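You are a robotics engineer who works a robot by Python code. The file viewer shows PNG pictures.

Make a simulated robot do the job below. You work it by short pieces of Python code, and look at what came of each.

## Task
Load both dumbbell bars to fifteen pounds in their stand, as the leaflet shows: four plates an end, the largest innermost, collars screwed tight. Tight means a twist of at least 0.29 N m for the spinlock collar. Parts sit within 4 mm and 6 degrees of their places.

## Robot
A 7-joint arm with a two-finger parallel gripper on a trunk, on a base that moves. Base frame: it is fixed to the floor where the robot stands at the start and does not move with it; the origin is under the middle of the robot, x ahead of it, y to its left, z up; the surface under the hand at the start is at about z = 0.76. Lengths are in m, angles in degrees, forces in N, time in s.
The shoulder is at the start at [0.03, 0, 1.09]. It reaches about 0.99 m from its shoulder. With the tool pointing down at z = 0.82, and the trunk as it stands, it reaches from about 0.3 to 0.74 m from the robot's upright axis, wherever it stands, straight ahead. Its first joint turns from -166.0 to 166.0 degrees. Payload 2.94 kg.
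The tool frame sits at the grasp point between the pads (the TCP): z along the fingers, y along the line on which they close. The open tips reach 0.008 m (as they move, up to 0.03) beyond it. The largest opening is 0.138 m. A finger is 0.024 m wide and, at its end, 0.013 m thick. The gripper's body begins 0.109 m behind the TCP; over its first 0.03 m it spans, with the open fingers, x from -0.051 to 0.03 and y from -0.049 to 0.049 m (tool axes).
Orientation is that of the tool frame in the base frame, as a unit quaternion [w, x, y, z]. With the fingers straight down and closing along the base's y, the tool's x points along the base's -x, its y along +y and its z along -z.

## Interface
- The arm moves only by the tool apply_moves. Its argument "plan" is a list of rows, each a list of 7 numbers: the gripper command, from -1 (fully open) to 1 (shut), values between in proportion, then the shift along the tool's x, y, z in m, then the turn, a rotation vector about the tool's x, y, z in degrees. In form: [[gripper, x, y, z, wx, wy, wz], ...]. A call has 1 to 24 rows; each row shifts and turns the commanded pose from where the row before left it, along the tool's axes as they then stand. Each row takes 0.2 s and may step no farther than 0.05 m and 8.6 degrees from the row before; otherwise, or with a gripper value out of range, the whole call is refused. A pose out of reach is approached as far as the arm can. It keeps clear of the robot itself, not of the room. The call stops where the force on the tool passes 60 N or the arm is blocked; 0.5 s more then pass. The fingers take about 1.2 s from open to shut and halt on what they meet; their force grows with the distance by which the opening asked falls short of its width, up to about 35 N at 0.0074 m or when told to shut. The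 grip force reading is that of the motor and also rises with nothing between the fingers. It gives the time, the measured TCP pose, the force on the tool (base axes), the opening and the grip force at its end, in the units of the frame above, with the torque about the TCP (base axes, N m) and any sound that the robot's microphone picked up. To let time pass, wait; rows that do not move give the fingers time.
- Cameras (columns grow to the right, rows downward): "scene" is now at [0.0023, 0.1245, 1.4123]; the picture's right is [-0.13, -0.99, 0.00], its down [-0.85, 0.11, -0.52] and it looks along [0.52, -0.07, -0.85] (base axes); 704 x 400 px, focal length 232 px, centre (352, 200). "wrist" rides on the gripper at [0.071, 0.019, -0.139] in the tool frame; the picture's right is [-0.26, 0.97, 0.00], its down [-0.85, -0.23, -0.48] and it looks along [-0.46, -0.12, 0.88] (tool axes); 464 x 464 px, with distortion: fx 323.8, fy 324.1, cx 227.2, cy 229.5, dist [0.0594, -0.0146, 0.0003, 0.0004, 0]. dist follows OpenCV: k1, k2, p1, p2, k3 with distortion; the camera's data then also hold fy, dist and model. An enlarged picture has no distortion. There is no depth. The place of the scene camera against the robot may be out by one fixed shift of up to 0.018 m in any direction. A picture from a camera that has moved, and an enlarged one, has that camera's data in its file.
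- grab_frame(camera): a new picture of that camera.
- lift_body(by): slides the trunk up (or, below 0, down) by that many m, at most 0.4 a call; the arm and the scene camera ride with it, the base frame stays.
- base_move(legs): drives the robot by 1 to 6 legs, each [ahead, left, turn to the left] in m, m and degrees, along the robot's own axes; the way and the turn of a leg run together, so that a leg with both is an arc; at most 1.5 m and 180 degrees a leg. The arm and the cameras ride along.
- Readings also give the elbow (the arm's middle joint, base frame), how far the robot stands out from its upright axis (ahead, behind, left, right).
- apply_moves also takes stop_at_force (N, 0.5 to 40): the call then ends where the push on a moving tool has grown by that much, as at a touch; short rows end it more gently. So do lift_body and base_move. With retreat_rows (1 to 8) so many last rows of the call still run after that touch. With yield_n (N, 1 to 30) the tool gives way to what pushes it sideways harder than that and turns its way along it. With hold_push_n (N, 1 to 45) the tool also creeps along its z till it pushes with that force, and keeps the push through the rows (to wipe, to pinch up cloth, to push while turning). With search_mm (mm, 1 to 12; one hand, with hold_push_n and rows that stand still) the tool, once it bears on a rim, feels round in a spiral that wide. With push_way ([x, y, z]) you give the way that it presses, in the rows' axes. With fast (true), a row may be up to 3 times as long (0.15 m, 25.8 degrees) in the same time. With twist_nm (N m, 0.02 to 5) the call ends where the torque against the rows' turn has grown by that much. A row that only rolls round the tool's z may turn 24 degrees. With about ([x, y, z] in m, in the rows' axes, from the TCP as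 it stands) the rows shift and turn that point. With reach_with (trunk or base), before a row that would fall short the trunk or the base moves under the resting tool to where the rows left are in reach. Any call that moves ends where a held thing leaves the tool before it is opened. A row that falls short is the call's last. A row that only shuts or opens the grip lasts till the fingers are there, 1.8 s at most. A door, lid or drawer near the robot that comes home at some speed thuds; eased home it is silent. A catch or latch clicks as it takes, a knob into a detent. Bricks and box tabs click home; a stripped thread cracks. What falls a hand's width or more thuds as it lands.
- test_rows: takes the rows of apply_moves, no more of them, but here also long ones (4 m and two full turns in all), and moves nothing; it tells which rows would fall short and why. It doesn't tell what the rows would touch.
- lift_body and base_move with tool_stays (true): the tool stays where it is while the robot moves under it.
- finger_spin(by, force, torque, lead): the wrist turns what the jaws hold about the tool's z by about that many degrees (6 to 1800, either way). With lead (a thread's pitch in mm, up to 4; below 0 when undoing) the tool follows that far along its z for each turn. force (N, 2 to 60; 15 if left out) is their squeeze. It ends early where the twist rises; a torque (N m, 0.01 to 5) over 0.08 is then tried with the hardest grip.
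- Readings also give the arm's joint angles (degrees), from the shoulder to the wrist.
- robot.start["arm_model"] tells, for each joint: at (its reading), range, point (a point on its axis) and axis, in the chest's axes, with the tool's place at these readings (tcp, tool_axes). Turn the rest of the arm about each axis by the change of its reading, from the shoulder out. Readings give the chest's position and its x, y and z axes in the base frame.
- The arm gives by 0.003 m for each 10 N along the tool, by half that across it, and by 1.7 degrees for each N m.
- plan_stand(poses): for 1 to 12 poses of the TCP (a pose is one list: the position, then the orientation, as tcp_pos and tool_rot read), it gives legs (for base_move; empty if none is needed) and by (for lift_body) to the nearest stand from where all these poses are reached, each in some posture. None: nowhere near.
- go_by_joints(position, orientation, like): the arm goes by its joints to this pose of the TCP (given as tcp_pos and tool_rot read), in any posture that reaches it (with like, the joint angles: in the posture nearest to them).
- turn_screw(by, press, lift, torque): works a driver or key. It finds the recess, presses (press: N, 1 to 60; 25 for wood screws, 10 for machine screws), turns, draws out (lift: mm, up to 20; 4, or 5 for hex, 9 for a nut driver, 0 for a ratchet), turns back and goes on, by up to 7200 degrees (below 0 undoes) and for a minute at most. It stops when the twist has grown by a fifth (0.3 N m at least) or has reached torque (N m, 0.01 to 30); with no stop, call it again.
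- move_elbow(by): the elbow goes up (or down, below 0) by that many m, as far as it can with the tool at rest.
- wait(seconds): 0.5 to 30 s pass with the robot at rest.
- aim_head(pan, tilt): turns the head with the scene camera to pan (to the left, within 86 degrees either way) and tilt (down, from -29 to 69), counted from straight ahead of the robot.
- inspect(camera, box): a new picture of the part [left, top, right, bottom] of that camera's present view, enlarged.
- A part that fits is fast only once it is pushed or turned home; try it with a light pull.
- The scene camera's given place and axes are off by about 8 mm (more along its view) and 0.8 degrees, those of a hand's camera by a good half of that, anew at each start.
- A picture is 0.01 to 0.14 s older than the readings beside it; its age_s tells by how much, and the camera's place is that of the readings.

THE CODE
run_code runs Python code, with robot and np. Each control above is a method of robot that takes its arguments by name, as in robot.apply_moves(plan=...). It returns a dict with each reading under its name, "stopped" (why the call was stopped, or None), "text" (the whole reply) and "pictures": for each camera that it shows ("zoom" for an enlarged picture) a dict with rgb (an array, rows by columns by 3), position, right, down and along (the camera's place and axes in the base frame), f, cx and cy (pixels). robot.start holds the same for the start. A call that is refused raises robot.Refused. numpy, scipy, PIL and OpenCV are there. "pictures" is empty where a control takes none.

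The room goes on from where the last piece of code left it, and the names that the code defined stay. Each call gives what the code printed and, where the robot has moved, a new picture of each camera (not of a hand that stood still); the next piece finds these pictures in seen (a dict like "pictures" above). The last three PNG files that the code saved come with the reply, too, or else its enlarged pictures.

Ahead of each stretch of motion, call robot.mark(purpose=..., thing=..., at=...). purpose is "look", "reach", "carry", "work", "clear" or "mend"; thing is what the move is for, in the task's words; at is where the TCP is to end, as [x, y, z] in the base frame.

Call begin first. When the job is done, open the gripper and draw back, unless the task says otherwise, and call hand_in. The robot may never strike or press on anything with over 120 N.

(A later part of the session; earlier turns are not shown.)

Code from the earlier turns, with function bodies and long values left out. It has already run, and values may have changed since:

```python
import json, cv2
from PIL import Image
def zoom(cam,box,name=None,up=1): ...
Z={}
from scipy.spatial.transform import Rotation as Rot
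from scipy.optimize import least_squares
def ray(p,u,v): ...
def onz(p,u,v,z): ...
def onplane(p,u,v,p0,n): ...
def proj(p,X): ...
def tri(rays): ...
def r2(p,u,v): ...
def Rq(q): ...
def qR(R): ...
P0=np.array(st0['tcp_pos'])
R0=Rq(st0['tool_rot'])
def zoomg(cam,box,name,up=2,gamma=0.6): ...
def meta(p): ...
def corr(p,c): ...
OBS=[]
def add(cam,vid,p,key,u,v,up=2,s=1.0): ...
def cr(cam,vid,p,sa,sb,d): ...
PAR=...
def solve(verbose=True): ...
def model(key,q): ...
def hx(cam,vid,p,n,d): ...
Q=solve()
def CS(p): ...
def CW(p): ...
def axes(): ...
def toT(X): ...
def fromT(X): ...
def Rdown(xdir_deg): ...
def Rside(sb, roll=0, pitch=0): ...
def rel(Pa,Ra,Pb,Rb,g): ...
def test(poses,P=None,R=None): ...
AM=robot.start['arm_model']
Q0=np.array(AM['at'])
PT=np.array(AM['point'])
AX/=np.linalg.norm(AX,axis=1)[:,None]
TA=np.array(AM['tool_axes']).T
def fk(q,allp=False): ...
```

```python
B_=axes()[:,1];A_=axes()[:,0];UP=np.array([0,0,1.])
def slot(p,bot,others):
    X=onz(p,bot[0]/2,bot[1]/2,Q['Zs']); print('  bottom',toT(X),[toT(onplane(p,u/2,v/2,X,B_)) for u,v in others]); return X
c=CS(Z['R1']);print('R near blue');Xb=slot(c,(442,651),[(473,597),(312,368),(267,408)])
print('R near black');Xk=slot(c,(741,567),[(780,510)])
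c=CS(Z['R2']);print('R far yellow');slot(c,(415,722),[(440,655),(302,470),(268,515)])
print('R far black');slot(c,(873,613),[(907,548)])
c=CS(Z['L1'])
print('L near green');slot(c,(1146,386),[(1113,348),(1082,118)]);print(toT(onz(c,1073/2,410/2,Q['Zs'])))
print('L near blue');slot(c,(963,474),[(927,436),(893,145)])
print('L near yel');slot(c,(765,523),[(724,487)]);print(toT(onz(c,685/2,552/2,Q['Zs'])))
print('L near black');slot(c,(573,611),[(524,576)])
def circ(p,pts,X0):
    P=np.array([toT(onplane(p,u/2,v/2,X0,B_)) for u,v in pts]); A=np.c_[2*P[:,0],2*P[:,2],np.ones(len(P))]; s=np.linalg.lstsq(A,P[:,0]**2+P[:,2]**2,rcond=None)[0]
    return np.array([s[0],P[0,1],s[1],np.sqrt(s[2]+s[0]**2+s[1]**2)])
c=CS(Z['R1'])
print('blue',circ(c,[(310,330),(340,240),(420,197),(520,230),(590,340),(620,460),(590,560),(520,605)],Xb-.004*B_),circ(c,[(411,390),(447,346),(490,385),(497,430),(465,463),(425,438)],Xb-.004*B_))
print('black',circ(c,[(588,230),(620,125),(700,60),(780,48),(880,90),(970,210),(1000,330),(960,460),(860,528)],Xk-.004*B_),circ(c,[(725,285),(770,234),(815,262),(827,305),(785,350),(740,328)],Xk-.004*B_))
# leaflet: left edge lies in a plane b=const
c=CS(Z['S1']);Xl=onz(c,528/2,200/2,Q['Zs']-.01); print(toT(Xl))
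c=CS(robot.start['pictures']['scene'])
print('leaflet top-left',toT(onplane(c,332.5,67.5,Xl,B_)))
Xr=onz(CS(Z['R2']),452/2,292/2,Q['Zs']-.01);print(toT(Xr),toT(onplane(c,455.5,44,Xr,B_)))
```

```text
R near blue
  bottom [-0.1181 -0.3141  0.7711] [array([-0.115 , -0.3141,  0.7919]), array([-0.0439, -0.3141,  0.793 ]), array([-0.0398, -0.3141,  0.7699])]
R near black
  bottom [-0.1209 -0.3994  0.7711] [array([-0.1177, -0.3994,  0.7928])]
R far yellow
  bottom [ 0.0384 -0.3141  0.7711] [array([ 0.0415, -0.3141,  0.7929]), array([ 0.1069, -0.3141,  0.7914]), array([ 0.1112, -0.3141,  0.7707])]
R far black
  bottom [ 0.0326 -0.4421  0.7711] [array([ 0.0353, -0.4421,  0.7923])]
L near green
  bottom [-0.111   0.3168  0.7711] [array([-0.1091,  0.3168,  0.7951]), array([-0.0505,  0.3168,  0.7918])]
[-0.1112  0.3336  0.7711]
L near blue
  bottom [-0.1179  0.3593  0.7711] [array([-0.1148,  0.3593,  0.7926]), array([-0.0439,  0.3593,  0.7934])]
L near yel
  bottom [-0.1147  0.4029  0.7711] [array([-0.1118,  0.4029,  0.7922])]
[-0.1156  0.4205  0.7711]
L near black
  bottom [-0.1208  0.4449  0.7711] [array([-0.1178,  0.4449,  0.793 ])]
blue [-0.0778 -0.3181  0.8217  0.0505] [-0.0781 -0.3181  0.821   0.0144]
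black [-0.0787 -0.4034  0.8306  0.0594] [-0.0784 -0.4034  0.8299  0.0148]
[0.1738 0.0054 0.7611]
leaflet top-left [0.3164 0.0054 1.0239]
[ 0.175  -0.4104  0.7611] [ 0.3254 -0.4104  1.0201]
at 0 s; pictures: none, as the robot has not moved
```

```python
def virt(ra,rb,hd):
    # returns map from true base-frame pose to the pose that would be the same against the robot as it stands now
    pos=fromT([ra,rb,0]);Rz=Rot.from_euler('z',Q['th']+np.radians(hd)).as_matrix()
    return lambda P,R:(Rz.T@(P-pos),Rz.T@R)
seqs=[[((-.077,-.41,.97),90),((-.077,-.41,.83),90),((-.077,-.17,.9),90),((-.077,-.08,.83),90),((.077,-.45,.95),90),((.077,-.45,.83),90),((.077,-.08,.83),90),((0,0,.95),180),((-.077,.3,.95),270),((-.077,.45,.95),270),((-.077,.45,.82),270),((-.077,.17,.95),270),((-.077,.17,.83),270),((-.077,.08,.83),270),((-.077,.08,.95),270),((.077,.45,.97),270),((.077,.45,.81),270)]]
for cand in [(-.45,0,0),(-.47,0,0),(-.46,0,10),(-.46,0.02,20)]:
    f=virt(*cand)
    s=seqs[0]
    print(cand,test([f(fromT(p),Rdown(h)) for p,h in s])[:420])
```

```text
(-0.45, 0, 0) every row is in reach
(-0.47, 0, 0) every row is in reach
(-0.46, 0, 10) every row is in reach
(-0.46, 0.02, 20) every row is in reach
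at 0 s; pictures: scene, wrist
```

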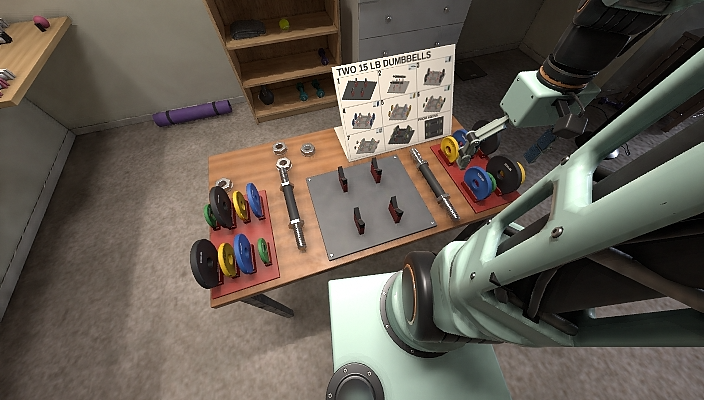

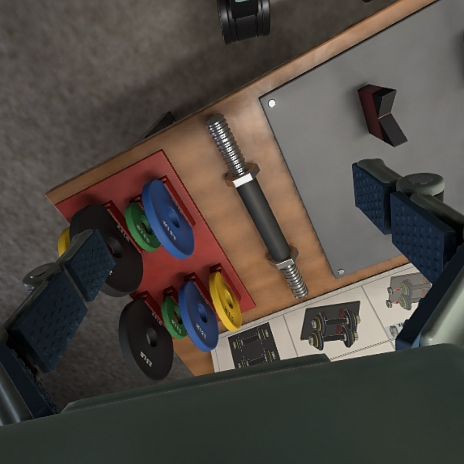

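```python
def leg_to(cur,ta,tb,hd=0):
    x,y,h=cur; tgt=fromT([ta,tb,0])[:2]; turn=np.degrees(Q['th'])+hd-h
    d=tgt-[x,y]; m=np.radians(h+turn/2); c,s=np.cos(m),np.sin(m)
    k=1/np.sinc(np.radians(turn/2)/np.pi)
    return [float(k*(c*d[0]+s*d[1])),float(k*(-s*d[0]+c*d[1])),float(turn)]
leg=leg_to((0,0,0),-.46,0); print(leg)
robot.mark(purpose='reach',thing='right dumbbell bar',at=[float(v) for v in fromT([-.006,-.2245,.793])])
r=robot.base_move(legs=[leg]); print(r['text']); LAST=r
```

```text
[-0.08398314719855066, -0.051200677288904234, 11.610412145112587]
clock: 1.4
tcp_pos: [0.2377, -0.2069, 1.0368]
tool_rot: [0.0, -0.102, 0.995, -0.001]
contact_force: [0.2, -0.3, -0.3]
ft_torque: [0.03, 0.0, 0.0]
grip_width: 0.1381
finger_force: 0.1
joint angles: [8.5, -5.7, -29.6, 124.6, -3.2, 60.4, -36.4]
elbow: [-0.0555, -0.0707, 1.4535]
trunk travel left (down, up): [-0.311, 0.143]
robot x, y, heading: [-0.0754, -0.0601, 11.7]
stands out: [0.33, 0.283, 0.283, 0.301]
chest position: [-0.0767, -0.0608, 1.0904]
chest axes: [[0.979, 0.2041, 0.0002], [-0.2041, 0.979, 0.0001], [-0.0001, -0.0002, 1.0]]
head pan, tilt: [-7.3, 58.6]
at 1 s; pictures: scene, wrist
```

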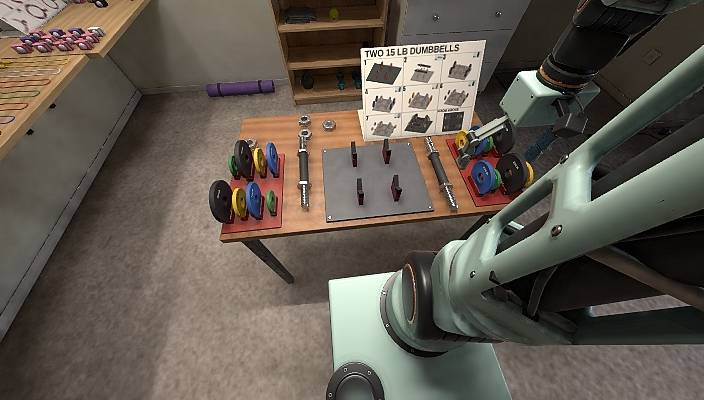

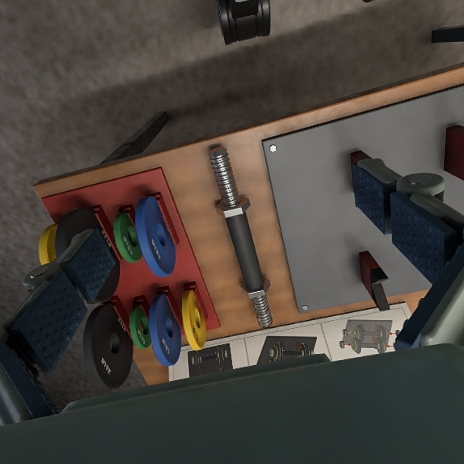

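```python
def pose(r): return np.array(r['tcp_pos']),Rq(r['tool_rot'])
Pm,Rm=pose(LAST); w=seen['wrist']; print(Rm.T@(w['position']-Pm),Rm.T@w['right'],Rm.T@w['along'])
def overlay(p,cam,keys,name,gamma=.7,up=2):
    im=(255*(p['rgb']/255.)**gamma).astype(np.uint8); im=cv2.resize(im,None,fx=up,fy=up,interpolation=cv2.INTER_CUBIC)
    c=CS(p) if cam=='s' else CW(p); out={}
    for k in keys:
        u,v=proj(c,model(k,Q))[0]*up
        if 0<u<im.shape[1] and 0<v<im.shape[0]: out[k]=(round(u),round(v))
    Image.fromarray(im).save(name); return out
KB=[('b',i,j) for i in(1,-1) for j in (1,-1)]
KV=[('c',i,j,0,s,1) for i in(1,-1) for j in (1,-1) for s in (1,-1)]
KH=lambda n:[('h',n,e,o,s) for e in(1,-1) for o in (0,1) for s in (1,-1)]
Z['w1a']=zoom('wrist',[195,135,325,265]); print(overlay(Z['w1a'],'w',KB+KV+KH('R'),'a.png'))
Z['w1b']=zoom('wrist',[235,200,395,360]); print(overlay(Z['w1b'],'w',KB+KV+KH('R'),'b.png'))
Z['s1a']=zoom('scene',[295,135,455,225]); print(overlay(Z['s1a'],'s',KB+KV+KH('R')+KH('L'),'c.png'))
```

```text
[ 0.0703  0.0194 -0.1385] [-0.2604  0.9654 -0.001 ] [-0.4602 -0.1232  0.8793]
{('b', -1, -1): (555, 96), ('h', 'R', -1, 0, 1): (340, 564), ('h', 'R', -1, 0, -1): (217, 594), ('h', 'R', -1, 1, 1): (328, 520), ('h', 'R', -1, 1, -1): (203, 550)}
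{('b', 1, -1): (409, 633), ('c', 1, -1, 0, 1, 1): (847, 481), ('c', 1, -1, 0, -1, 1): (791, 493), ('h', 'R', 1, 0, 1): (168, 532), ('h', 'R', 1, 0, -1): (79, 551), ('h', 'R', 1, 1, 1): (175, 560), ('h', 'R', 1, 1, -1): (87, 578), ('h', 'R', -1, 0, 1): (47, 83), ('h', 'R', -1, 1, 1): (37, 47)}
{('b', 1, 1): (263, 146), ('b', 1, -1): (1003, 80), ('b', -1, 1): (307, 732), ('b', -1, -1): (1191, 639), ('c', 1, 1, 0, 1, 1): (504, 163), ('c', 1, 1, 0, -1, 1): (537, 160), ('c', 1, -1, 0, 1, 1): (793, 137), ('c', 1, -1, 0, -1, 1): (826, 134), ('c', -1, 1, 0, 1, 1): (556, 497), ('c', -1, 1, 0, -1, 1): (593, 493), ('c', -1, -1, 0, 1, 1): (877, 465), ('c', -1, -1, 0, -1, 1): (914, 461), ('h', 'R', 1, 0, 1): (1208, 155), ('h', 'R', 1, 0, -1): (1265, 150), ('h', 'R', 1, 1, 1): (1201, 138), ('h', 'R', 1, 1, -1): (1258, 133), ('h', 'R', -1, 0, 1): (1315, 425), ('h', 'R', -1, 0, -1): (1377, 419), ('h', 'R', -1, 1, 1): (1323, 446), ('h', 'R', -1, 1, -1): (1386, 440), ('h', 'L', 1, 0, 1): (35, 148), ('h', 'L', 1, 0, -1): (94, 142), ('h', 'L', 1, 1, 1): (35, 131), ('h', 'L', 1, 1, -1): (93, 125), ('h', 'L', -1, 0, 1): (41, 416), ('h', 'L', -1, 0, -1): (105, 409), ('h', 'L', -1, 1, 1): (42, 436), ('h', 'L', -1, 1, -1): (106, 429)}
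at 1 s; pictures: a.png, b.png, c.png
```

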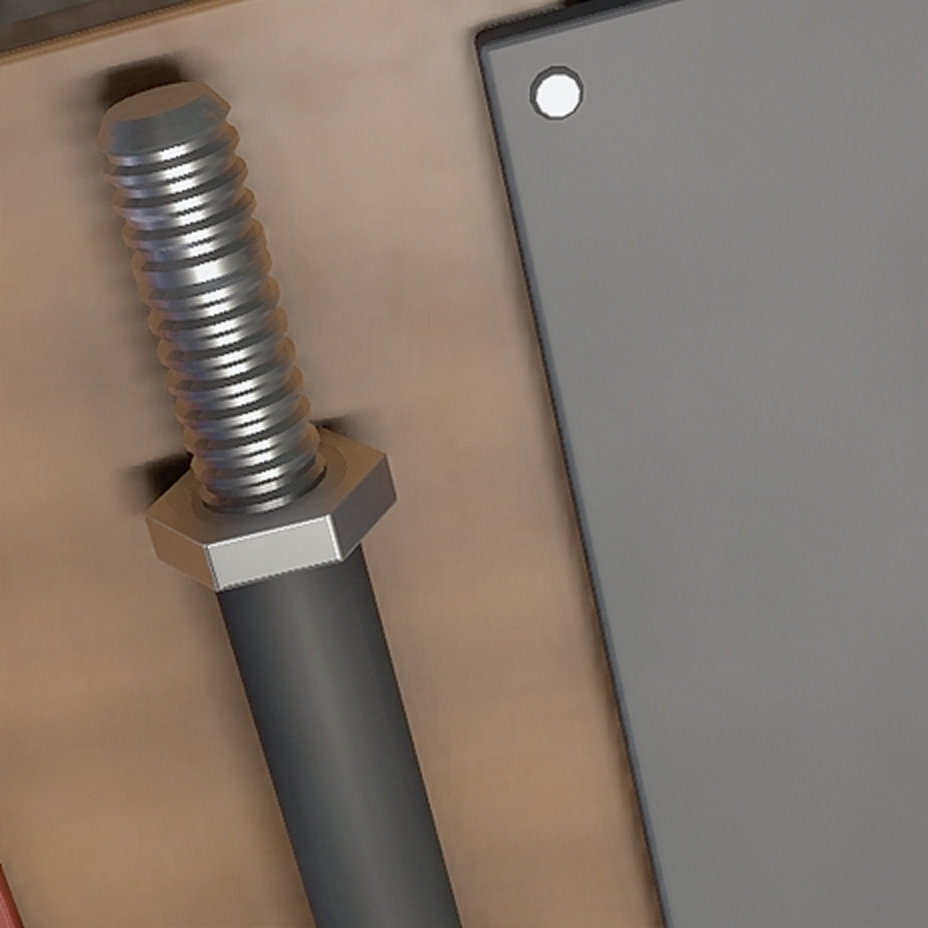

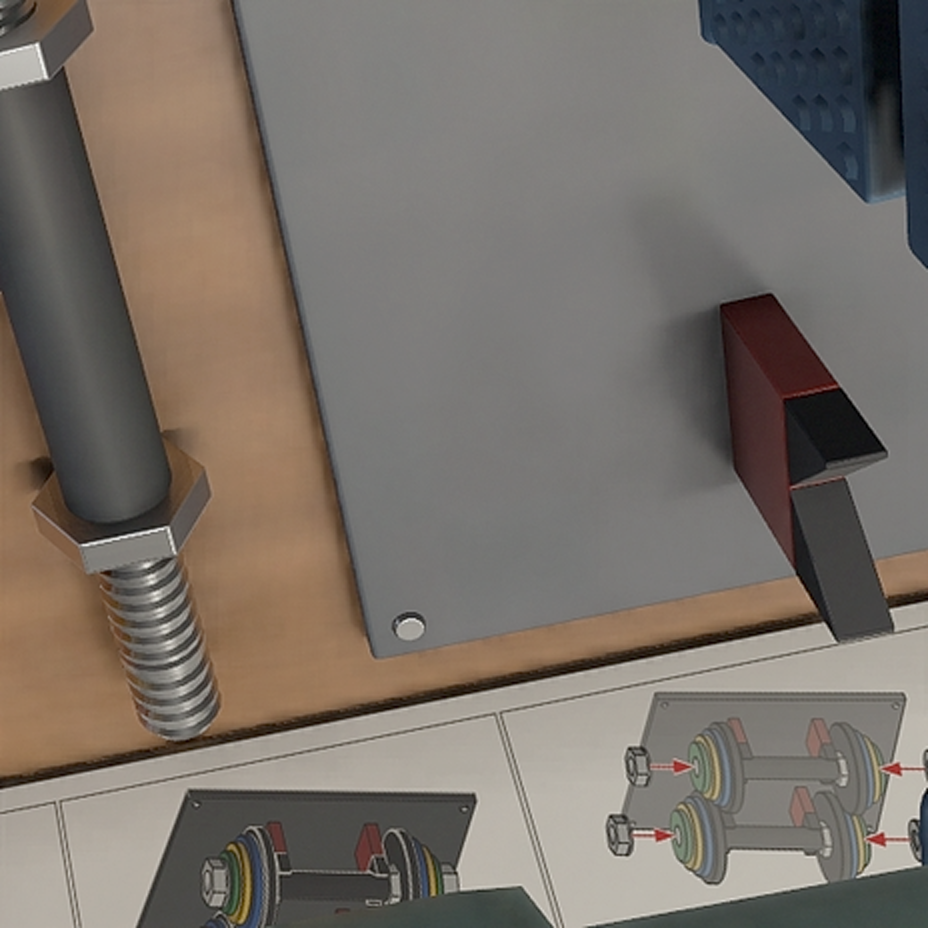

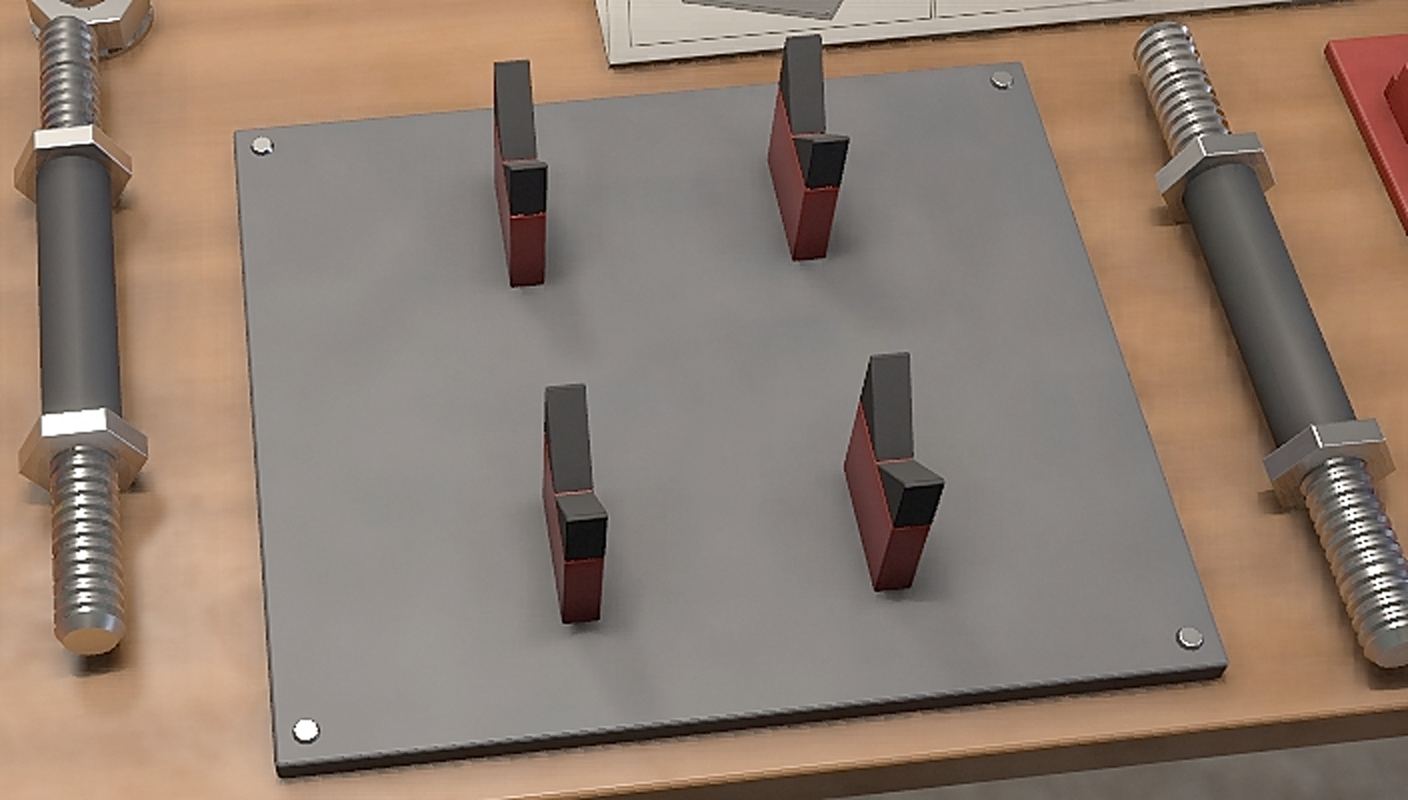

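```python
print(meta(seen['wrist']));print(meta(seen['scene']))
Rb=np.array(LAST['chest axes']).T;Pb=np.array(LAST['chest position'])
for k in ('wrist','scene'):
    a=robot.start['pictures'][k];b=seen[k]
    print(k,a['position']-[0,0,1.09],Rb.T@(b['position']-Pb),a['right'],Rb.T@b['right'],a['along'],Rb.T@b['along'])
print(Rb.T@(np.array(LAST['tcp_pos'])-Pb))
r=robot.grab_frame(camera='wrist');print(r['text'],meta(r['pictures']['wrist']))
print(meta(Z['w1a']))
```

```text
{'position': array([ 0.1649, -0.2019,  1.1753]), 'right': array([ 0.0591,  0.9982, -0.001 ]), 'down': array([ 0.8776, -0.0515,  0.4766]), 'along': array([ 0.4758, -0.029 , -0.8791]), 'f': 323.8, 'cx': 227.2, 'cy': 229.5, 'fy': 324.1, 'dist': array([ 0.0594, -0.0146,  0.0003,  0.0004,  0.    ]), 'model': 'radial', 'age_s': 0.029}
{'position': array([-0.1011,  0.0622,  1.4123]), 'right': array([ 0.0787, -0.9969, -0.0002]), 'down': array([-0.8512, -0.0671, -0.5206]), 'along': array([ 0.519 ,  0.0411, -0.8538]), 'f': 232.1, 'cx': 352.0, 'cy': 200.0, 'age_s': 0.047}
wrist [ 0.2076 -0.1889  0.0873] [ 0.2077 -0.1874  0.0849] [0.2615 0.9652 0.0003] [ 0.2616  0.9652 -0.0012] [ 0.4597 -0.1243 -0.8794] [ 0.4597 -0.1256 -0.8791]
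scene [0.0023 0.1245 0.3223] [0.0013 0.1254 0.3219] [-0.1264 -0.992   0.    ] [-0.1264 -0.992  -0.    ] [ 0.5163 -0.0658 -0.8539] [ 0.5163 -0.0658 -0.8539]
[ 0.278  -0.2072 -0.0536]
taken {'position': array([ 0.1649, -0.2019,  1.1753]), 'right': array([ 0.0591,  0.9982, -0.001 ]), 'down': array([ 0.8776, -0.0515,  0.4766]), 'along': array([ 0.4758, -0.029 , -0.8791]), 'f': 323.8, 'cx': 227.2, 'cy': 229.5, 'fy': 324.1, 'dist': array([ 0.0594, -0.0146,  0.0003,  0.0004,  0.    ]), 'model': 'radial', 'age_s': 0.029}
{'position': array([ 0.1649, -0.2019,  1.1753]), 'right': array([ 0.0591,  0.9982, -0.001 ]), 'down': array([ 0.8776, -0.0515,  0.4766]), 'along': array([ 0.4758, -0.029 , -0.8791]), 'f': 1161.3, 'cx': 115.3, 'cy': 336.8, 'age_s': 0.029}
at 1 s; pictures: none, as the robot has not moved
```

```python
def ortho(M):
    U,_,Vt=np.linalg.svd(M);return U@Vt
def Rc_(p): return ortho(np.c_[p['right'],p['down'],p['along']])
RM=ortho(TA.T@Rc_(robot.start['pictures']['wrist'])+TA.T@Rb.T@Rc_(seen['wrist'])); TM=np.array([.071,.019,-.139])
def fuse(r,p,cmd=None):
    P,R=pose(r); R2=Rc_(p)@RM.T; Rf=ortho(R+1.5*R2); P2=p['position']-Rf@TM
    Pf=(2*P+P2)/3
    if cmd is not None: Pf=(3*Pf+1.0*cmd[0])/4
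    return Pf,Rf
def setcam(p,T):
    q=meta(p); q['position']=T[0]+T[1]@TM; q['right'],q['down'],q['along']=(T[1]@RM).T
    if 'rgb' in p: q['rgb']=p['rgb']
    return q
T0=(np.array(AM['tcp'])+[0,0,1.09],ortho(TA)); P0,R0=T0
OBS=[(c,v,(setcam(m,T0) if c=='w' else m),k,u,vv,s) for c,v,m,k,u,vv,s in OBS]
for k in ['W1','W2','W3','WB','WR1','WR2']: Z[k]=setcam(Z[k],T0)
T1=fuse(LAST,seen['wrist'],(Pb+Rb@np.array(AM['tcp']),None)); print(T1)
for k in ['w1a','w1b']: Z[k]=setcam(Z[k],T1)
add('w',1,Z['w1a'],('b',-1,-1),557,95,s=.5);add('w',1,Z['w1b'],('b',1,-1),410,629,s=.5)
hx('w',1,Z['w1a'],'R',{(-1,0,1):(341,560),(-1,0,-1):(218,590),(-1,1,1):(331,514),(-1,1,-1):(206,545)})
hx('w',1,Z['w1b'],'R',{(1,0,1):(168,528),(1,0,-1):(80,546),(1,1,1):(175,555),(1,1,-1):(88,573)})
cr('w',1,Z['w1b'],1,-1,{(-1,-1,0):(720,305),(-1,1,0):(772,293),(-1,-1,1):(785,399),(-1,1,1):(839,387),(0,-1,1):(791,489),(0,1,1):(847,478),(1,-1,0):(735,470)})
for k,(u,v) in {(1,1):(262,145),(1,-1):(1002,79),(-1,1):(306,730),(-1,-1):(1190,637)}.items(): add('s',1,Z['s1a'],('b',)+k,u,v,s=.5)
cr('s',1,Z['s1a'],-1,1,{(0,1,1):(556,494),(0,-1,1):(593,491),(-1,1,0):(562,623),(-1,-1,0):(600,620)})
cr('s',1,Z['s1a'],-1,-1,{(0,1,1):(877,462),(0,-1,1):(914,459),(-1,1,0):(875,591),(-1,-1,0):(912,587)})
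hx('s',1,Z['s1a'],'L',{(1,0,1):(35,148),(1,0,-1):(94,141),(1,1,1):(34,130),(1,1,-1):(92,124),(-1,0,1):(41,414),(-1,0,-1):(105,408),(-1,1,1):(42,435),(-1,1,-1):(106,428)})
def solve(verbose=True):
    par=dict(PAR)
    for v in sorted({(o[0],o[1]) for o in OBS}):
        for i in range(6): par['v%s%s_%d'%(v+(i,))]=(0,(.0005 if i<3 else .001) if v[0]=='w' else (.0007 if i<3 else .0001))
    names=list(par); x0=np.array([par[n][0] for n in names],float); sg=np.array([par[n][1] for n in names])
    def res(x,split=False):
        q=dict(zip(names,x0+x*sg)); out=[]; cache={}
        for cam,vid,m,key,u,v,s in OBS:
            ck=(cam,vid,key[0]=='p',m['f'],m['cx'],m['cy'])
            if ck not in cache:
                c=np.array([q['%s%d'%(cam,i)]+(0 if (key[0]=='p' and cam=='w') else q['v%s%s_%d'%(cam,vid,i)]) for i in range(6)])
                cache[ck]=corr(m,c)
            out.append((proj(cache[ck],model(key,q))[0]-[u,v])/s)
        if split: return np.array(out)
        return np.r_[np.ravel(out),x]
    xi=np.array([(Q.get(n,par[n][0])-par[n][0])/par[n][1] for n in names])
    r=least_squares(res,xi,loss='soft_l1',f_scale=2,max_nfev=25)
    q=dict(zip(names,x0+r.x*sg)); sd=dict(zip(names,np.sqrt(np.diag(np.linalg.inv(r.jac.T@r.jac)))*sg))
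    e=res(r.x,True)
    if verbose:
        print('rms',np.sqrt((e**2).mean()))
        print('; '.join('%s %.4f±%.4f'%(n,q[n],sd[n]) for n in names if not n.startswith('v')))
        for o,ee in zip(OBS,e):
            if np.abs(ee).max()>2.5: print('  big',o[0],o[1],o[3],ee)
    return q
Q=solve()
for n in 'RL': print(n,toT([Q[n+'x'],Q[n+'y'],0]),np.degrees(Q[n+'th']-Q['th']))
print('axis z',Q['Zs']+Q['ht']-Q['hf']*3**.5,'table',Q['Zs']+Q['ht']-2*Q['hf']*3**.5)
```

```text
(array([ 0.2381, -0.2069,  1.0366]), array([[-0.9791, -0.2036,  0.0003],
       [-0.2036,  0.9791, -0.0012],
       [-0.    , -0.0012, -1.    ]]))
rms 0.713372772744648
X 0.3719±0.0018; Y 0.0325±0.0023; Zs 0.7713±0.0041; th 0.2019±0.0019; A 0.0771±0.0008; B 0.0564±0.0006; t 0.0066±0.0001; l 0.0272±0.0003; h1 0.0419±0.0005; Ab 0.1364±0.0014; Bb 0.1564±0.0016; hb 0.0006±0.0003; hx 0.0114±0.0001; py 0.0691±0.0006; z0 0.0094±0.0020; z1 -0.0234±0.0020; z2 -0.0302±0.0020; z3 -0.0632±0.0021; w0 0.0007±0.0004; s0 -0.0003±0.0032; w1 0.0018±0.0010; s1 0.0093±0.0018; w2 -0.0087±0.0022; s2 0.0071±0.0045; w3 0.0056±0.0019; s3 -0.0024±0.0016; w4 0.0056±0.0024; s4 -0.0061±0.0019; w5 0.0018±0.0013; s5 -0.0039±0.0016; Rx 0.4111±0.0020; Ry -0.1886±0.0007; Rth 0.2004±0.0025; Lx 0.3774±0.0021; Ly 0.2698±0.0046; Lth 0.2206±0.0033; Hi 0.0653±0.0007; Ho 0.0745±0.0008; hf 0.0116±0.0001; ht 0.0298±0.0008
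  big s 0 ('c', -1, 1, 1, 1, 1) [-0.5773 -3.2035]
  big w 0 ('p', 1, 1, 0) [ 2.5615 -2.674 ]
  big w 0 ('p', 1, -1, 0) [ 2.9302 -3.4756]
R [-0.006  -0.2245  0.    ] -0.08498130073718957
L [0.0529 0.2314 0.    ] 1.0682407506536231
axis z 0.7810857987499076 table 0.7610625118159011
at 1 s; pictures: none, as the robot has not moved
```

```python
CMD=[T1[0].copy(),T1[1].copy()]; GRIP=-1.0; LOG=[]
def gw(width): return float(np.clip(1-width/0.069,-1,1))
def slerp(Ra,Rb_,t): return Ra@Rot.from_rotvec(Rot.from_matrix(Ra.T@Rb_).as_rotvec()*t).as_matrix()
def W(P,R=None,g=None,v=.045,bl=.03): return dict(P=np.array(P,float),R=R,g=g,v=v,bl=bl)
def make_rows(wps,start=None,g0=None,wmax=8.3,ease=(True,True)):
    P,R=start or CMD; g=GRIP if g0 is None else g0
    pts=[dict(P=P,R=R,g=g,v=wps[0]['v'],bl=0)]
    for w in wps:
        w=dict(w)
        if w['R'] is None: w['R']=pts[-1]['R']
        if w['g'] is None: w['g']=pts[-1]['g']
        pts.append(w)
    n=len(pts)-1; L=[np.linalg.norm(pts[i+1]['P']-pts[i]['P']) for i in range(n)]
    def at(i,t): a,b=pts[i],pts[i+1]; return a['P']+(b['P']-a['P'])*t,slerp(a['R'],b['R'],t),a['g']+(b['g']-a['g'])*t,b['v']
    dense=[]
    fr=lambda i,j:min(.49,pts[j]['bl']/max(L[i],1e-6)) if 0<j<n else 0
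    for i in range(n):
        t0,t1=fr(i,i),1-fr(i,i+1)
        for t in np.linspace(t0,t1,40): dense.append(at(i,t))
        if i<n-1 and t1<1:
            A=at(i,t1);B=at(i,1);C=at(i+1,fr(i+1,i+1))
            for t in np.linspace(0,1,22)[1:-1]:
                dense.append(((1-t)**2*A[0]+2*t*(1-t)*B[0]+t*t*C[0],slerp(slerp(A[1],B[1],t),slerp(B[1],C[1],t),t),(1-t)**2*A[2]+2*t*(1-t)*B[2]+t*t*C[2],A[3]+(C[3]-A[3])*t))
    s=[0]
    for a,b in zip(dense,dense[1:]):
        s.append(s[-1]+1e-9+max(np.linalg.norm(b[0]-a[0])/b[3],np.degrees(Rot.from_matrix(a[1].T@b[1]).magnitude())/wmax))
    s=np.array(s); tot=s[-1]
    head=[.5] if ease[0] else []; tail=[.6,.3] if ease[1] else []
    m=max(0,int(np.ceil(tot-sum(head)-sum(tail))))
    st=np.array(head+[1]*m+tail or [1.]); ss=np.cumsum(st)/st.sum()*tot
    rows=[];poses=[]
    for x in ss:
        j=min(max(np.searchsorted(s,x),1),len(s)-1); t=np.clip((x-s[j-1])/(s[j]-s[j-1]),0,1); a,b=dense[j-1],dense[j]
        Pn=a[0]+(b[0]-a[0])*t;Rn=slerp(a[1],b[1],t)
        rows.append(rel(P,R,Pn,Rn,np.clip(a[2]+(b[2]-a[2])*t,-1,1)));P,R=Pn,Rn;poses.append((P,R))
    return rows,poses
def brief(r):
    P,R=pose(r)
    e=np.degrees(Rot.from_matrix(R@CMD[1].T).as_rotvec())@axes()
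    print('t%.1f T'%r['clock'],toT(P),'err mm',((P-CMD[0])@axes()*1e3).round(1),'deg',e.round(2),'F',(np.array(r['contact_force'])@axes()).round(1),'M',(np.array(r['ft_torque'])@axes()).round(2),'w',r['grip_width'],'gf',r['finger_force'],'stop:',r['stopped'],{k:v for k,v in r.items() if 'sound' in k or 'heard' in k})
def send(rows,poses,quiet=False,**kw):
    global CMD,GRIP,LAST
    for i in range(0,len(rows),24):
        r=robot.apply_moves(plan=rows[i:i+24],**kw); LAST=r; j=min(i+24,len(rows))-1
        GRIP=rows[j][0]; CMD=[poses[j][0].copy(),poses[j][1].copy()]
        LOG.append((r['clock'],CMD[0].copy(),pose(r),r['contact_force']))
        if r['stopped']: break
    if not quiet: brief(r)
    return r
def move(wps,hold=0,ease=(True,True),wmax=8.3,**kw):
    rows,poses=make_rows(wps,ease=ease,wmax=wmax)
    for _ in range(hold): rows.append([rows[-1][0],0,0,0,0,0,0]);poses.append(poses[-1])
    return send(rows,poses,**kw)
def grip(g,n=1,**kw): return send([[float(g),0,0,0,0,0,0]]*n,[tuple(CMD)]*n,**kw)
def mark(p,thing,P): robot.mark(purpose=p,thing=thing,at=[round(float(v),4) for v in P])
PB=np.array([Q['Rx'],Q['Ry'],.794])
mark('reach','right dumbbell bar',PB)
r=move([W(PB+[0,0,.11],Rdown(180),gw(.07)),W(PB+[0,0,.06])]); print(r['text'])
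```

```text
t3.3 T [-0.0072 -0.2232  0.8555] err mm [-1.2  1.3  1.5] deg [-0.1   0.13  0.02] F [-0.2 -0.3 -0.1] M [ 0.03  0.   -0.04] w 0.0708 gf 0.1 stop: None {}
clock: 3.3
tcp_pos: [0.4096, -0.1876, 0.8555]
tool_rot: [-0.001, -0.101, 0.995, -0.001]
contact_force: [-0.1, -0.3, -0.1]
ft_torque: [0.03, 0.01, -0.04]
grip_width: 0.0708
finger_force: 0.1
joint angles: [11.8, 35.1, -20.6, 106.4, 17.3, 41.7, -41.9]
elbow: [0.1834, -0.0682, 1.3665]
joints allow a turn about the tool's z of: [250.0, -190.0]
trunk travel left (down, up): [-0.311, 0.143]
robot x, y, heading: [-0.0758, -0.0604, 11.7]
stands out: [0.507, 0.283, 0.283, 0.283]
chest position: [-0.0771, -0.0609, 1.0904]
chest axes: [[0.9789, 0.2045, 0.0], [-0.2045, 0.9789, 0.0], [0.0, 0.0, 1.0]]
head pan, tilt: [-7.3, 58.6]
at 3 s; pictures: scene, wrist
```

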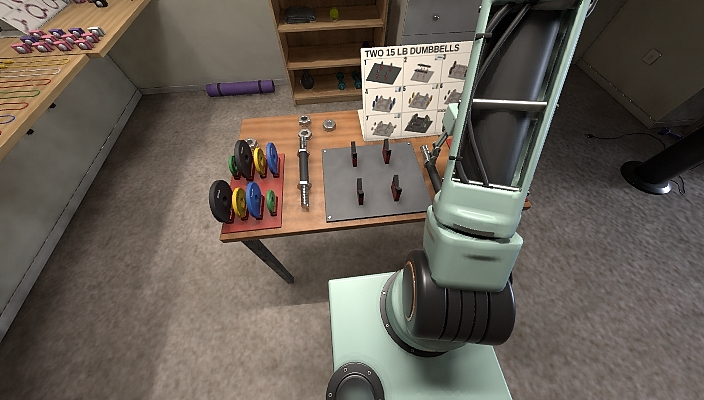

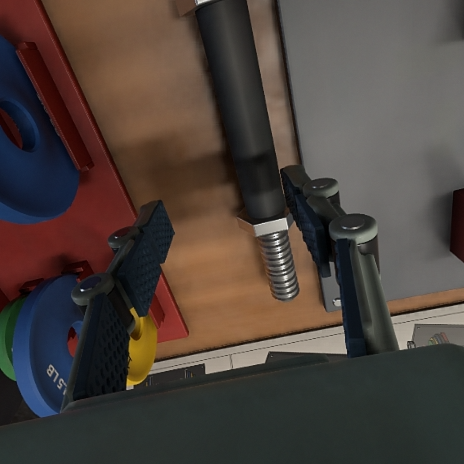

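```python
def wz(box):
    p=zoom('wrist',box); return setcam(p,fuse(LAST,p))
T2=fuse(LAST,seen['wrist']); print(toT(T2[0]),toT(CMD[0]))
Z['w2a']=wz([160,0,260,100]); print(overlay(Z['w2a'],'w',KB+KV+KH('R'),'a.png'))
Z['w2b']=wz([225,200,350,325]); print(overlay(Z['w2b'],'w',KB+KV+KH('R'),'b.png'))
Z['w2c']=wz([120,160,380,300]); print(overlay(Z['w2c'],'w',KB+KV+KH('R'),'c.png',gamma=.55))
```

```text
[-0.0072 -0.2231  0.8555] [-0.006  -0.2245  0.854 ]
{('h', 'R', -1, 0, 1): (488, 708), ('h', 'R', -1, 0, -1): (127, 815), ('h', 'R', -1, 1, 1): (445, 543), ('h', 'R', -1, 1, -1): (76, 655)}
{('b', 1, -1): (832, 752), ('h', 'R', 1, 0, 1): (271, 483), ('h', 'R', 1, 0, -1): (49, 532), ('h', 'R', 1, 1, 1): (290, 555), ('h', 'R', 1, 1, -1): (71, 602)}
{('b', 1, -1): (777, 720), ('h', 'R', 1, 0, 1): (506, 589), ('h', 'R', 1, 0, -1): (399, 613), ('h', 'R', 1, 1, 1): (516, 624), ('h', 'R', 1, 1, -1): (410, 647)}
at 3 s; pictures: a.png, b.png, c.png
```

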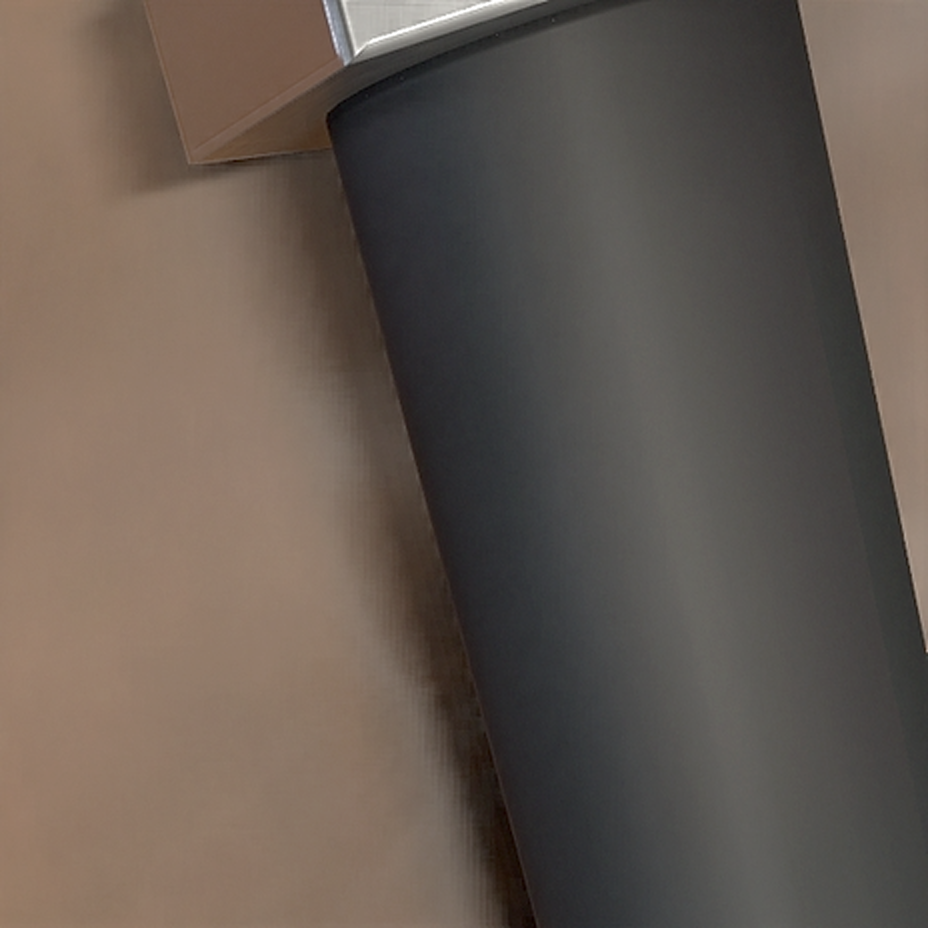

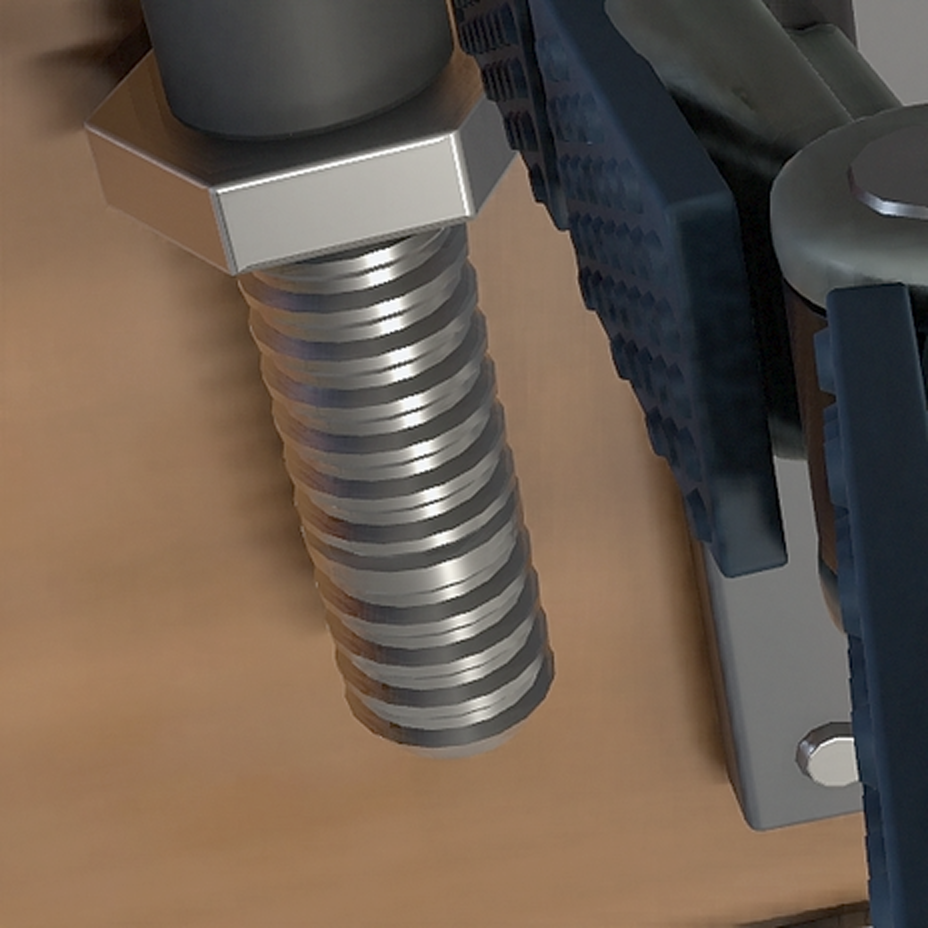

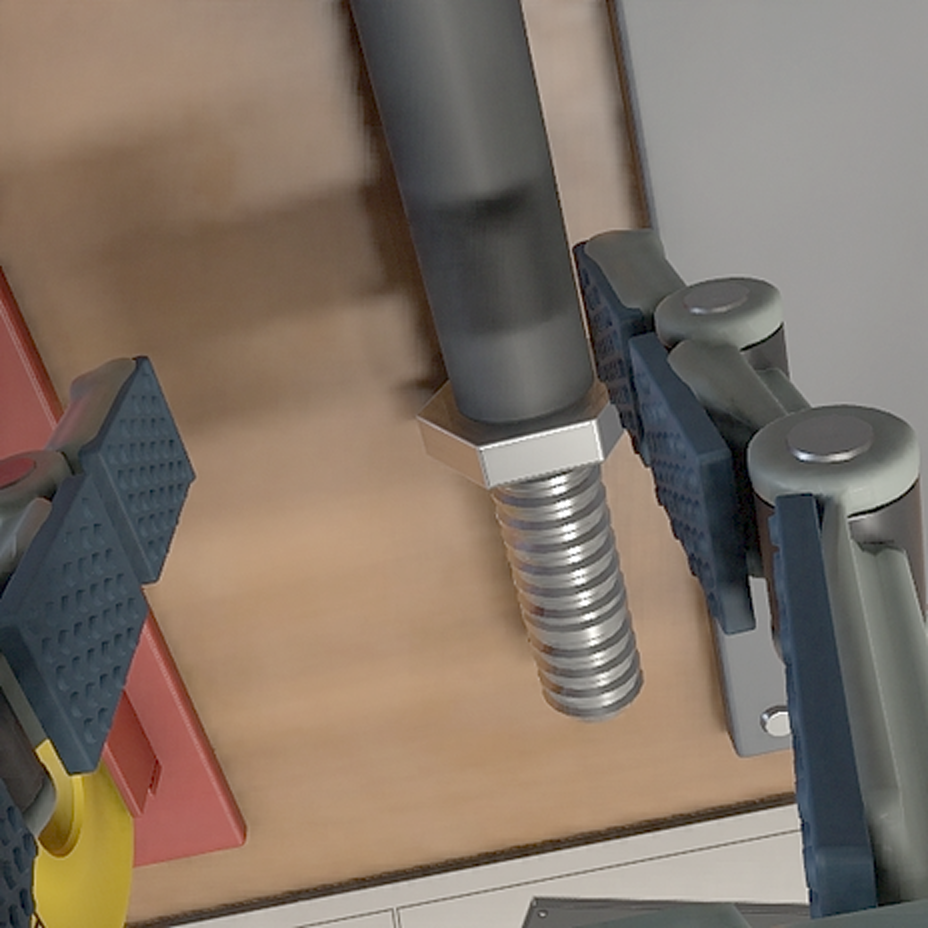

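```python
zt=Q['Zs']+Q['ht']
for u,v in [(216,192),(457,133),(232,273),(471,216)]: print(toT(onz(CW(Z['w2b']),u/2,v/2,zt)))
print('near',toT(onz(CW(Z['w2a']),348/2,62/2,zt)))
print('rack corner',toT(onz(CW(Z['w2c']),245/2,843/2,Q['Zs'])),'bolt',toT(onz(CW(Z['w2b']),832/2,760/2,Q['Zs']+.0006)))
Z['s2a']=zoom('scene',[295,135,455,225]); print(overlay(Z['s2a'],'s',KB+KH('R')+KH('L'),'a.png'))
Z['w2d']=wz([185,0,265,20]); print(overlay(Z['w2d'],'w',[],'b.png'))
print(LOG)
```

```text
[ 0.0257 -0.2111  0.8011]
[ 0.0255 -0.1881  0.8011]
[ 0.0347 -0.2116  0.8011]
[ 0.0345 -0.1884  0.8011]
near [-0.1047 -0.2113  0.8011]
rack corner [ 0.1426 -0.3008  0.7713] bolt [ 0.1376 -0.1565  0.7719]
{('b', 1, 1): (263, 144), ('b', 1, -1): (1003, 79), ('b', -1, 1): (307, 730), ('b', -1, -1): (1190, 637), ('h', 'R', 1, 0, 1): (1207, 154), ('h', 'R', 1, 0, -1): (1265, 149), ('h', 'R', 1, 1, 1): (1201, 137), ('h', 'R', 1, 1, -1): (1258, 132), ('h', 'R', -1, 0, 1): (1314, 424), ('h', 'R', -1, 0, -1): (1376, 418), ('h', 'R', -1, 1, 1): (1322, 445), ('h', 'R', -1, 1, -1): (1385, 439), ('h', 'L', 1, 0, 1): (35, 147), ('h', 'L', 1, 0, -1): (94, 141), ('h', 'L', 1, 1, 1): (35, 130), ('h', 'L', 1, 1, -1): (93, 124), ('h', 'L', -1, 0, 1): (41, 414), ('h', 'L', -1, 0, -1): (105, 407), ('h', 'L', -1, 1, 1): (42, 435), ('h', 'L', -1, 1, -1): (106, 427)}
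{}
[(3.3, array([ 0.4111, -0.1886,  0.854 ]), (array([ 0.4096, -0.1876,  0.8555]), array([[-0.9796, -0.2009, -0.0018],
       [-0.2009,  0.9796, -0.0022],
       [ 0.0022, -0.0018, -1.    ]])), [-0.1, -0.3, -0.1])]
at 3 s; pictures: a.png, b.png
```

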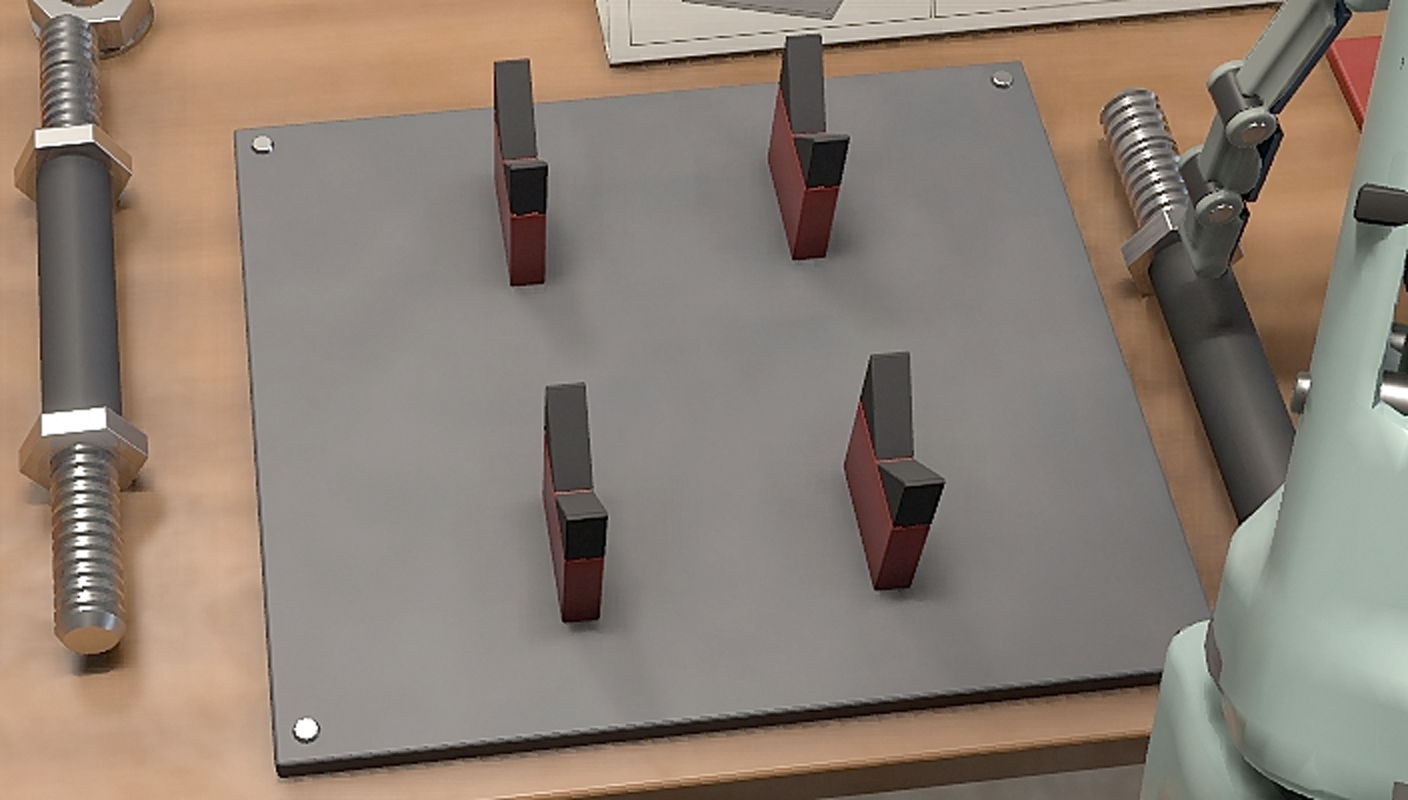

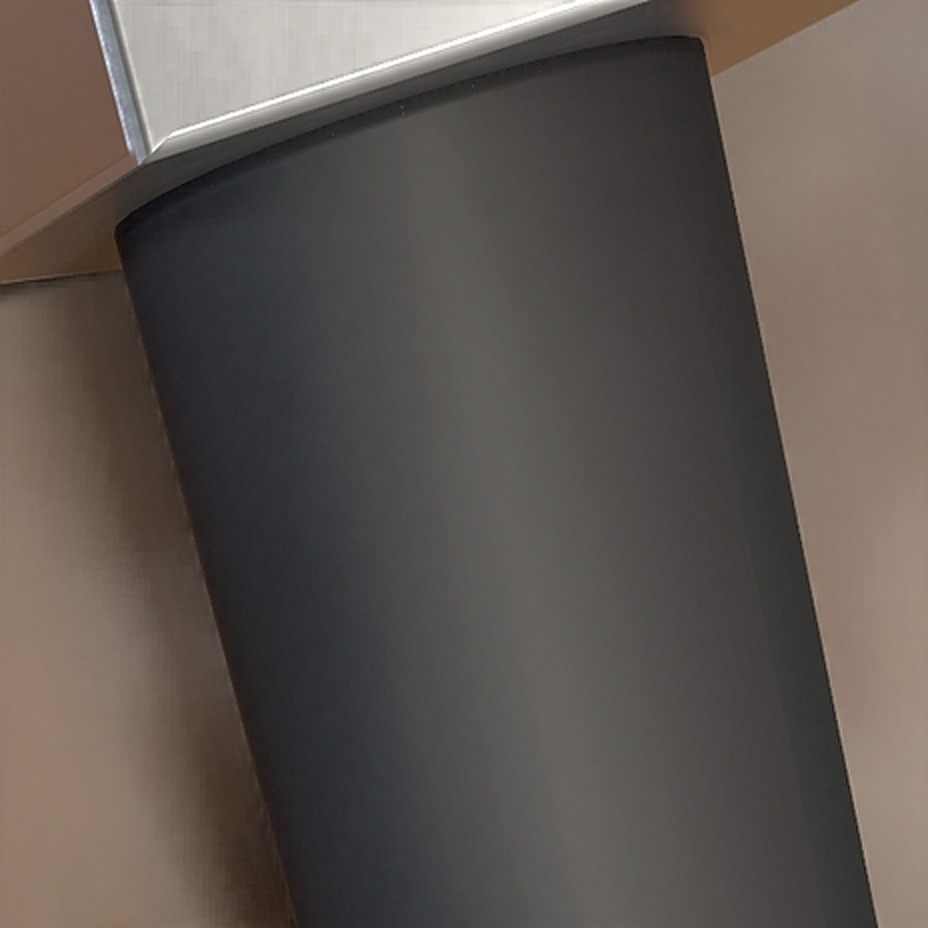

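```python
def intool(T,X): return T[1].T@(X-T[0])
c=CW(Z['w2c']);T=fuse(LAST,seen['wrist'])
for u,v in [(148,358),(195,477),(157,580),(84,478),(101,768)]:
    print(intool(T,onplane(c,u/2,v/2,T[0]-T[1][:,1]*.0354,T[1][:,1])))
for u,v in [(576,247)]:
    print(intool(T,onplane(c,u/2,v/2,T[0]+T[1][:,0]*.0114,T[1][:,0])))
# handle radius: distance of silhouette rays from the axis
ax0=fromT([-.0395,-.1998,.7811])
def dist_ax(c,u,v,p0,d0):
    o,d=ray(c,u/2,v/2);n=np.cross(d,d0);n/=np.linalg.norm(n);return float((o-p0)@n)
print([dist_ax(c,u,v,ax0,A_) for u,v in [(352,2),(522,2),(441,350),(587,350)]])
c=CW(Z['w2b']);print([dist_ax(c,u,v,ax0,A_) for u,v in [(249,330),(485,335),(336,660),(553,665)]])
print([toT(onz(c,u/2,v/2,.7811+.0125))[0].round(4) for u,v in [(380,273),(392,324),(400,368),(408,413),(418,456),(428,497),(437,540),(446,578),(455,632),(465,668),(472,704)]])
```

```text
[ 0.0109 -0.0354  0.0286]
[-0.012  -0.0354  0.0286]
[-0.0099 -0.0354 -0.0062]
[ 0.0128 -0.0354 -0.0153]
[-0.0098 -0.0354 -0.045 ]
[0.0114 0.0354 0.0275]
[0.014279704674455744, -0.014912917989902215, 0.014819278661936892, -0.01403718788260667]
[0.012501137589930232, -0.011689508881864012, 0.012357195394340584, -0.011666580037978994]
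[np.float64(0.0428), np.float64(0.0489), np.float64(0.0542), np.float64(0.0597), np.float64(0.0652), np.float64(0.0705), np.float64(0.0762), np.float64(0.0813), np.float64(0.0887), np.float64(0.0938), np.float64(0.0989)]
at 3 s; pictures: none, as the robot has not moved
```

```python
def sync(k=1.0,dz=0):
    global CMD
    p=robot.grab_frame(camera='wrist')['pictures']['wrist']; T=fuse(LAST,p)
    CMD=[CMD[0]+k*(T[0]+[0,0,dz]-CMD[0]),slerp(CMD[1],T[1],k*.6)]; return T
sync()
PB=fromT([-.0395,-.1998,.8015])
mark('reach','right dumbbell bar',PB)
r=move([W(PB+[0,0,.045],Rdown(180),gw(.043),bl=.012),W(PB,v=.02)],stop_at_force=None) if False else move([W(PB+[0,0,.045],Rdown(180),gw(.043),v=.025,bl=.012),W(PB,v=.018)])
r=grip(1); print(r['text'])
```

```text
t5.0 T [-0.0392 -0.2017  0.8009] err mm [ 0.3 -1.9 -0.6] deg [0.14 0.22 0.02] F [-1.3 -0.2  0.5] M [0.02 0.03 0.03] w 0.0431 gf 0.1 stop: None {}
t5.7 T [-0.0391 -0.2014  0.801 ] err mm [ 0.4 -1.6 -0.5] deg [ 0.2  -0.25  0.14] F [ 1.6  0.1 -0.7] M [ 0.03 -0.34  0.03] w 0.0296 gf 34.6 stop: None {}
clock: 5.7
tcp_pos: [0.374, -0.1726, 0.801]
tool_rot: [0.002, -0.102, 0.995, 0.002]
contact_force: [1.6, 0.4, -0.7]
mean force: [0.6, 0.06, -0.12]
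ft_torque: [0.1, -0.33, 0.03]
grip_width: 0.0296
finger_force: 34.6
joint angles: [13.6, 37.0, -16.6, 115.4, 20.5, 30.1, -44.8]
elbow: [0.1929, -0.0705, 1.3586]
joints allow a turn about the tool's z of: [250.0, -200.0]
trunk travel left (down, up): [-0.311, 0.143]
robot x, y, heading: [-0.0758, -0.0604, 11.7]
stands out: [0.472, 0.283, 0.283, 0.283]
chest position: [-0.0769, -0.0609, 1.0904]
chest axes: [[0.9789, 0.2045, -0.0001], [-0.2045, 0.9789, 0.0], [0.0001, 0.0, 1.0]]
head pan, tilt: [-7.3, 58.6]
at 6 s; pictures: scene, wrist
```

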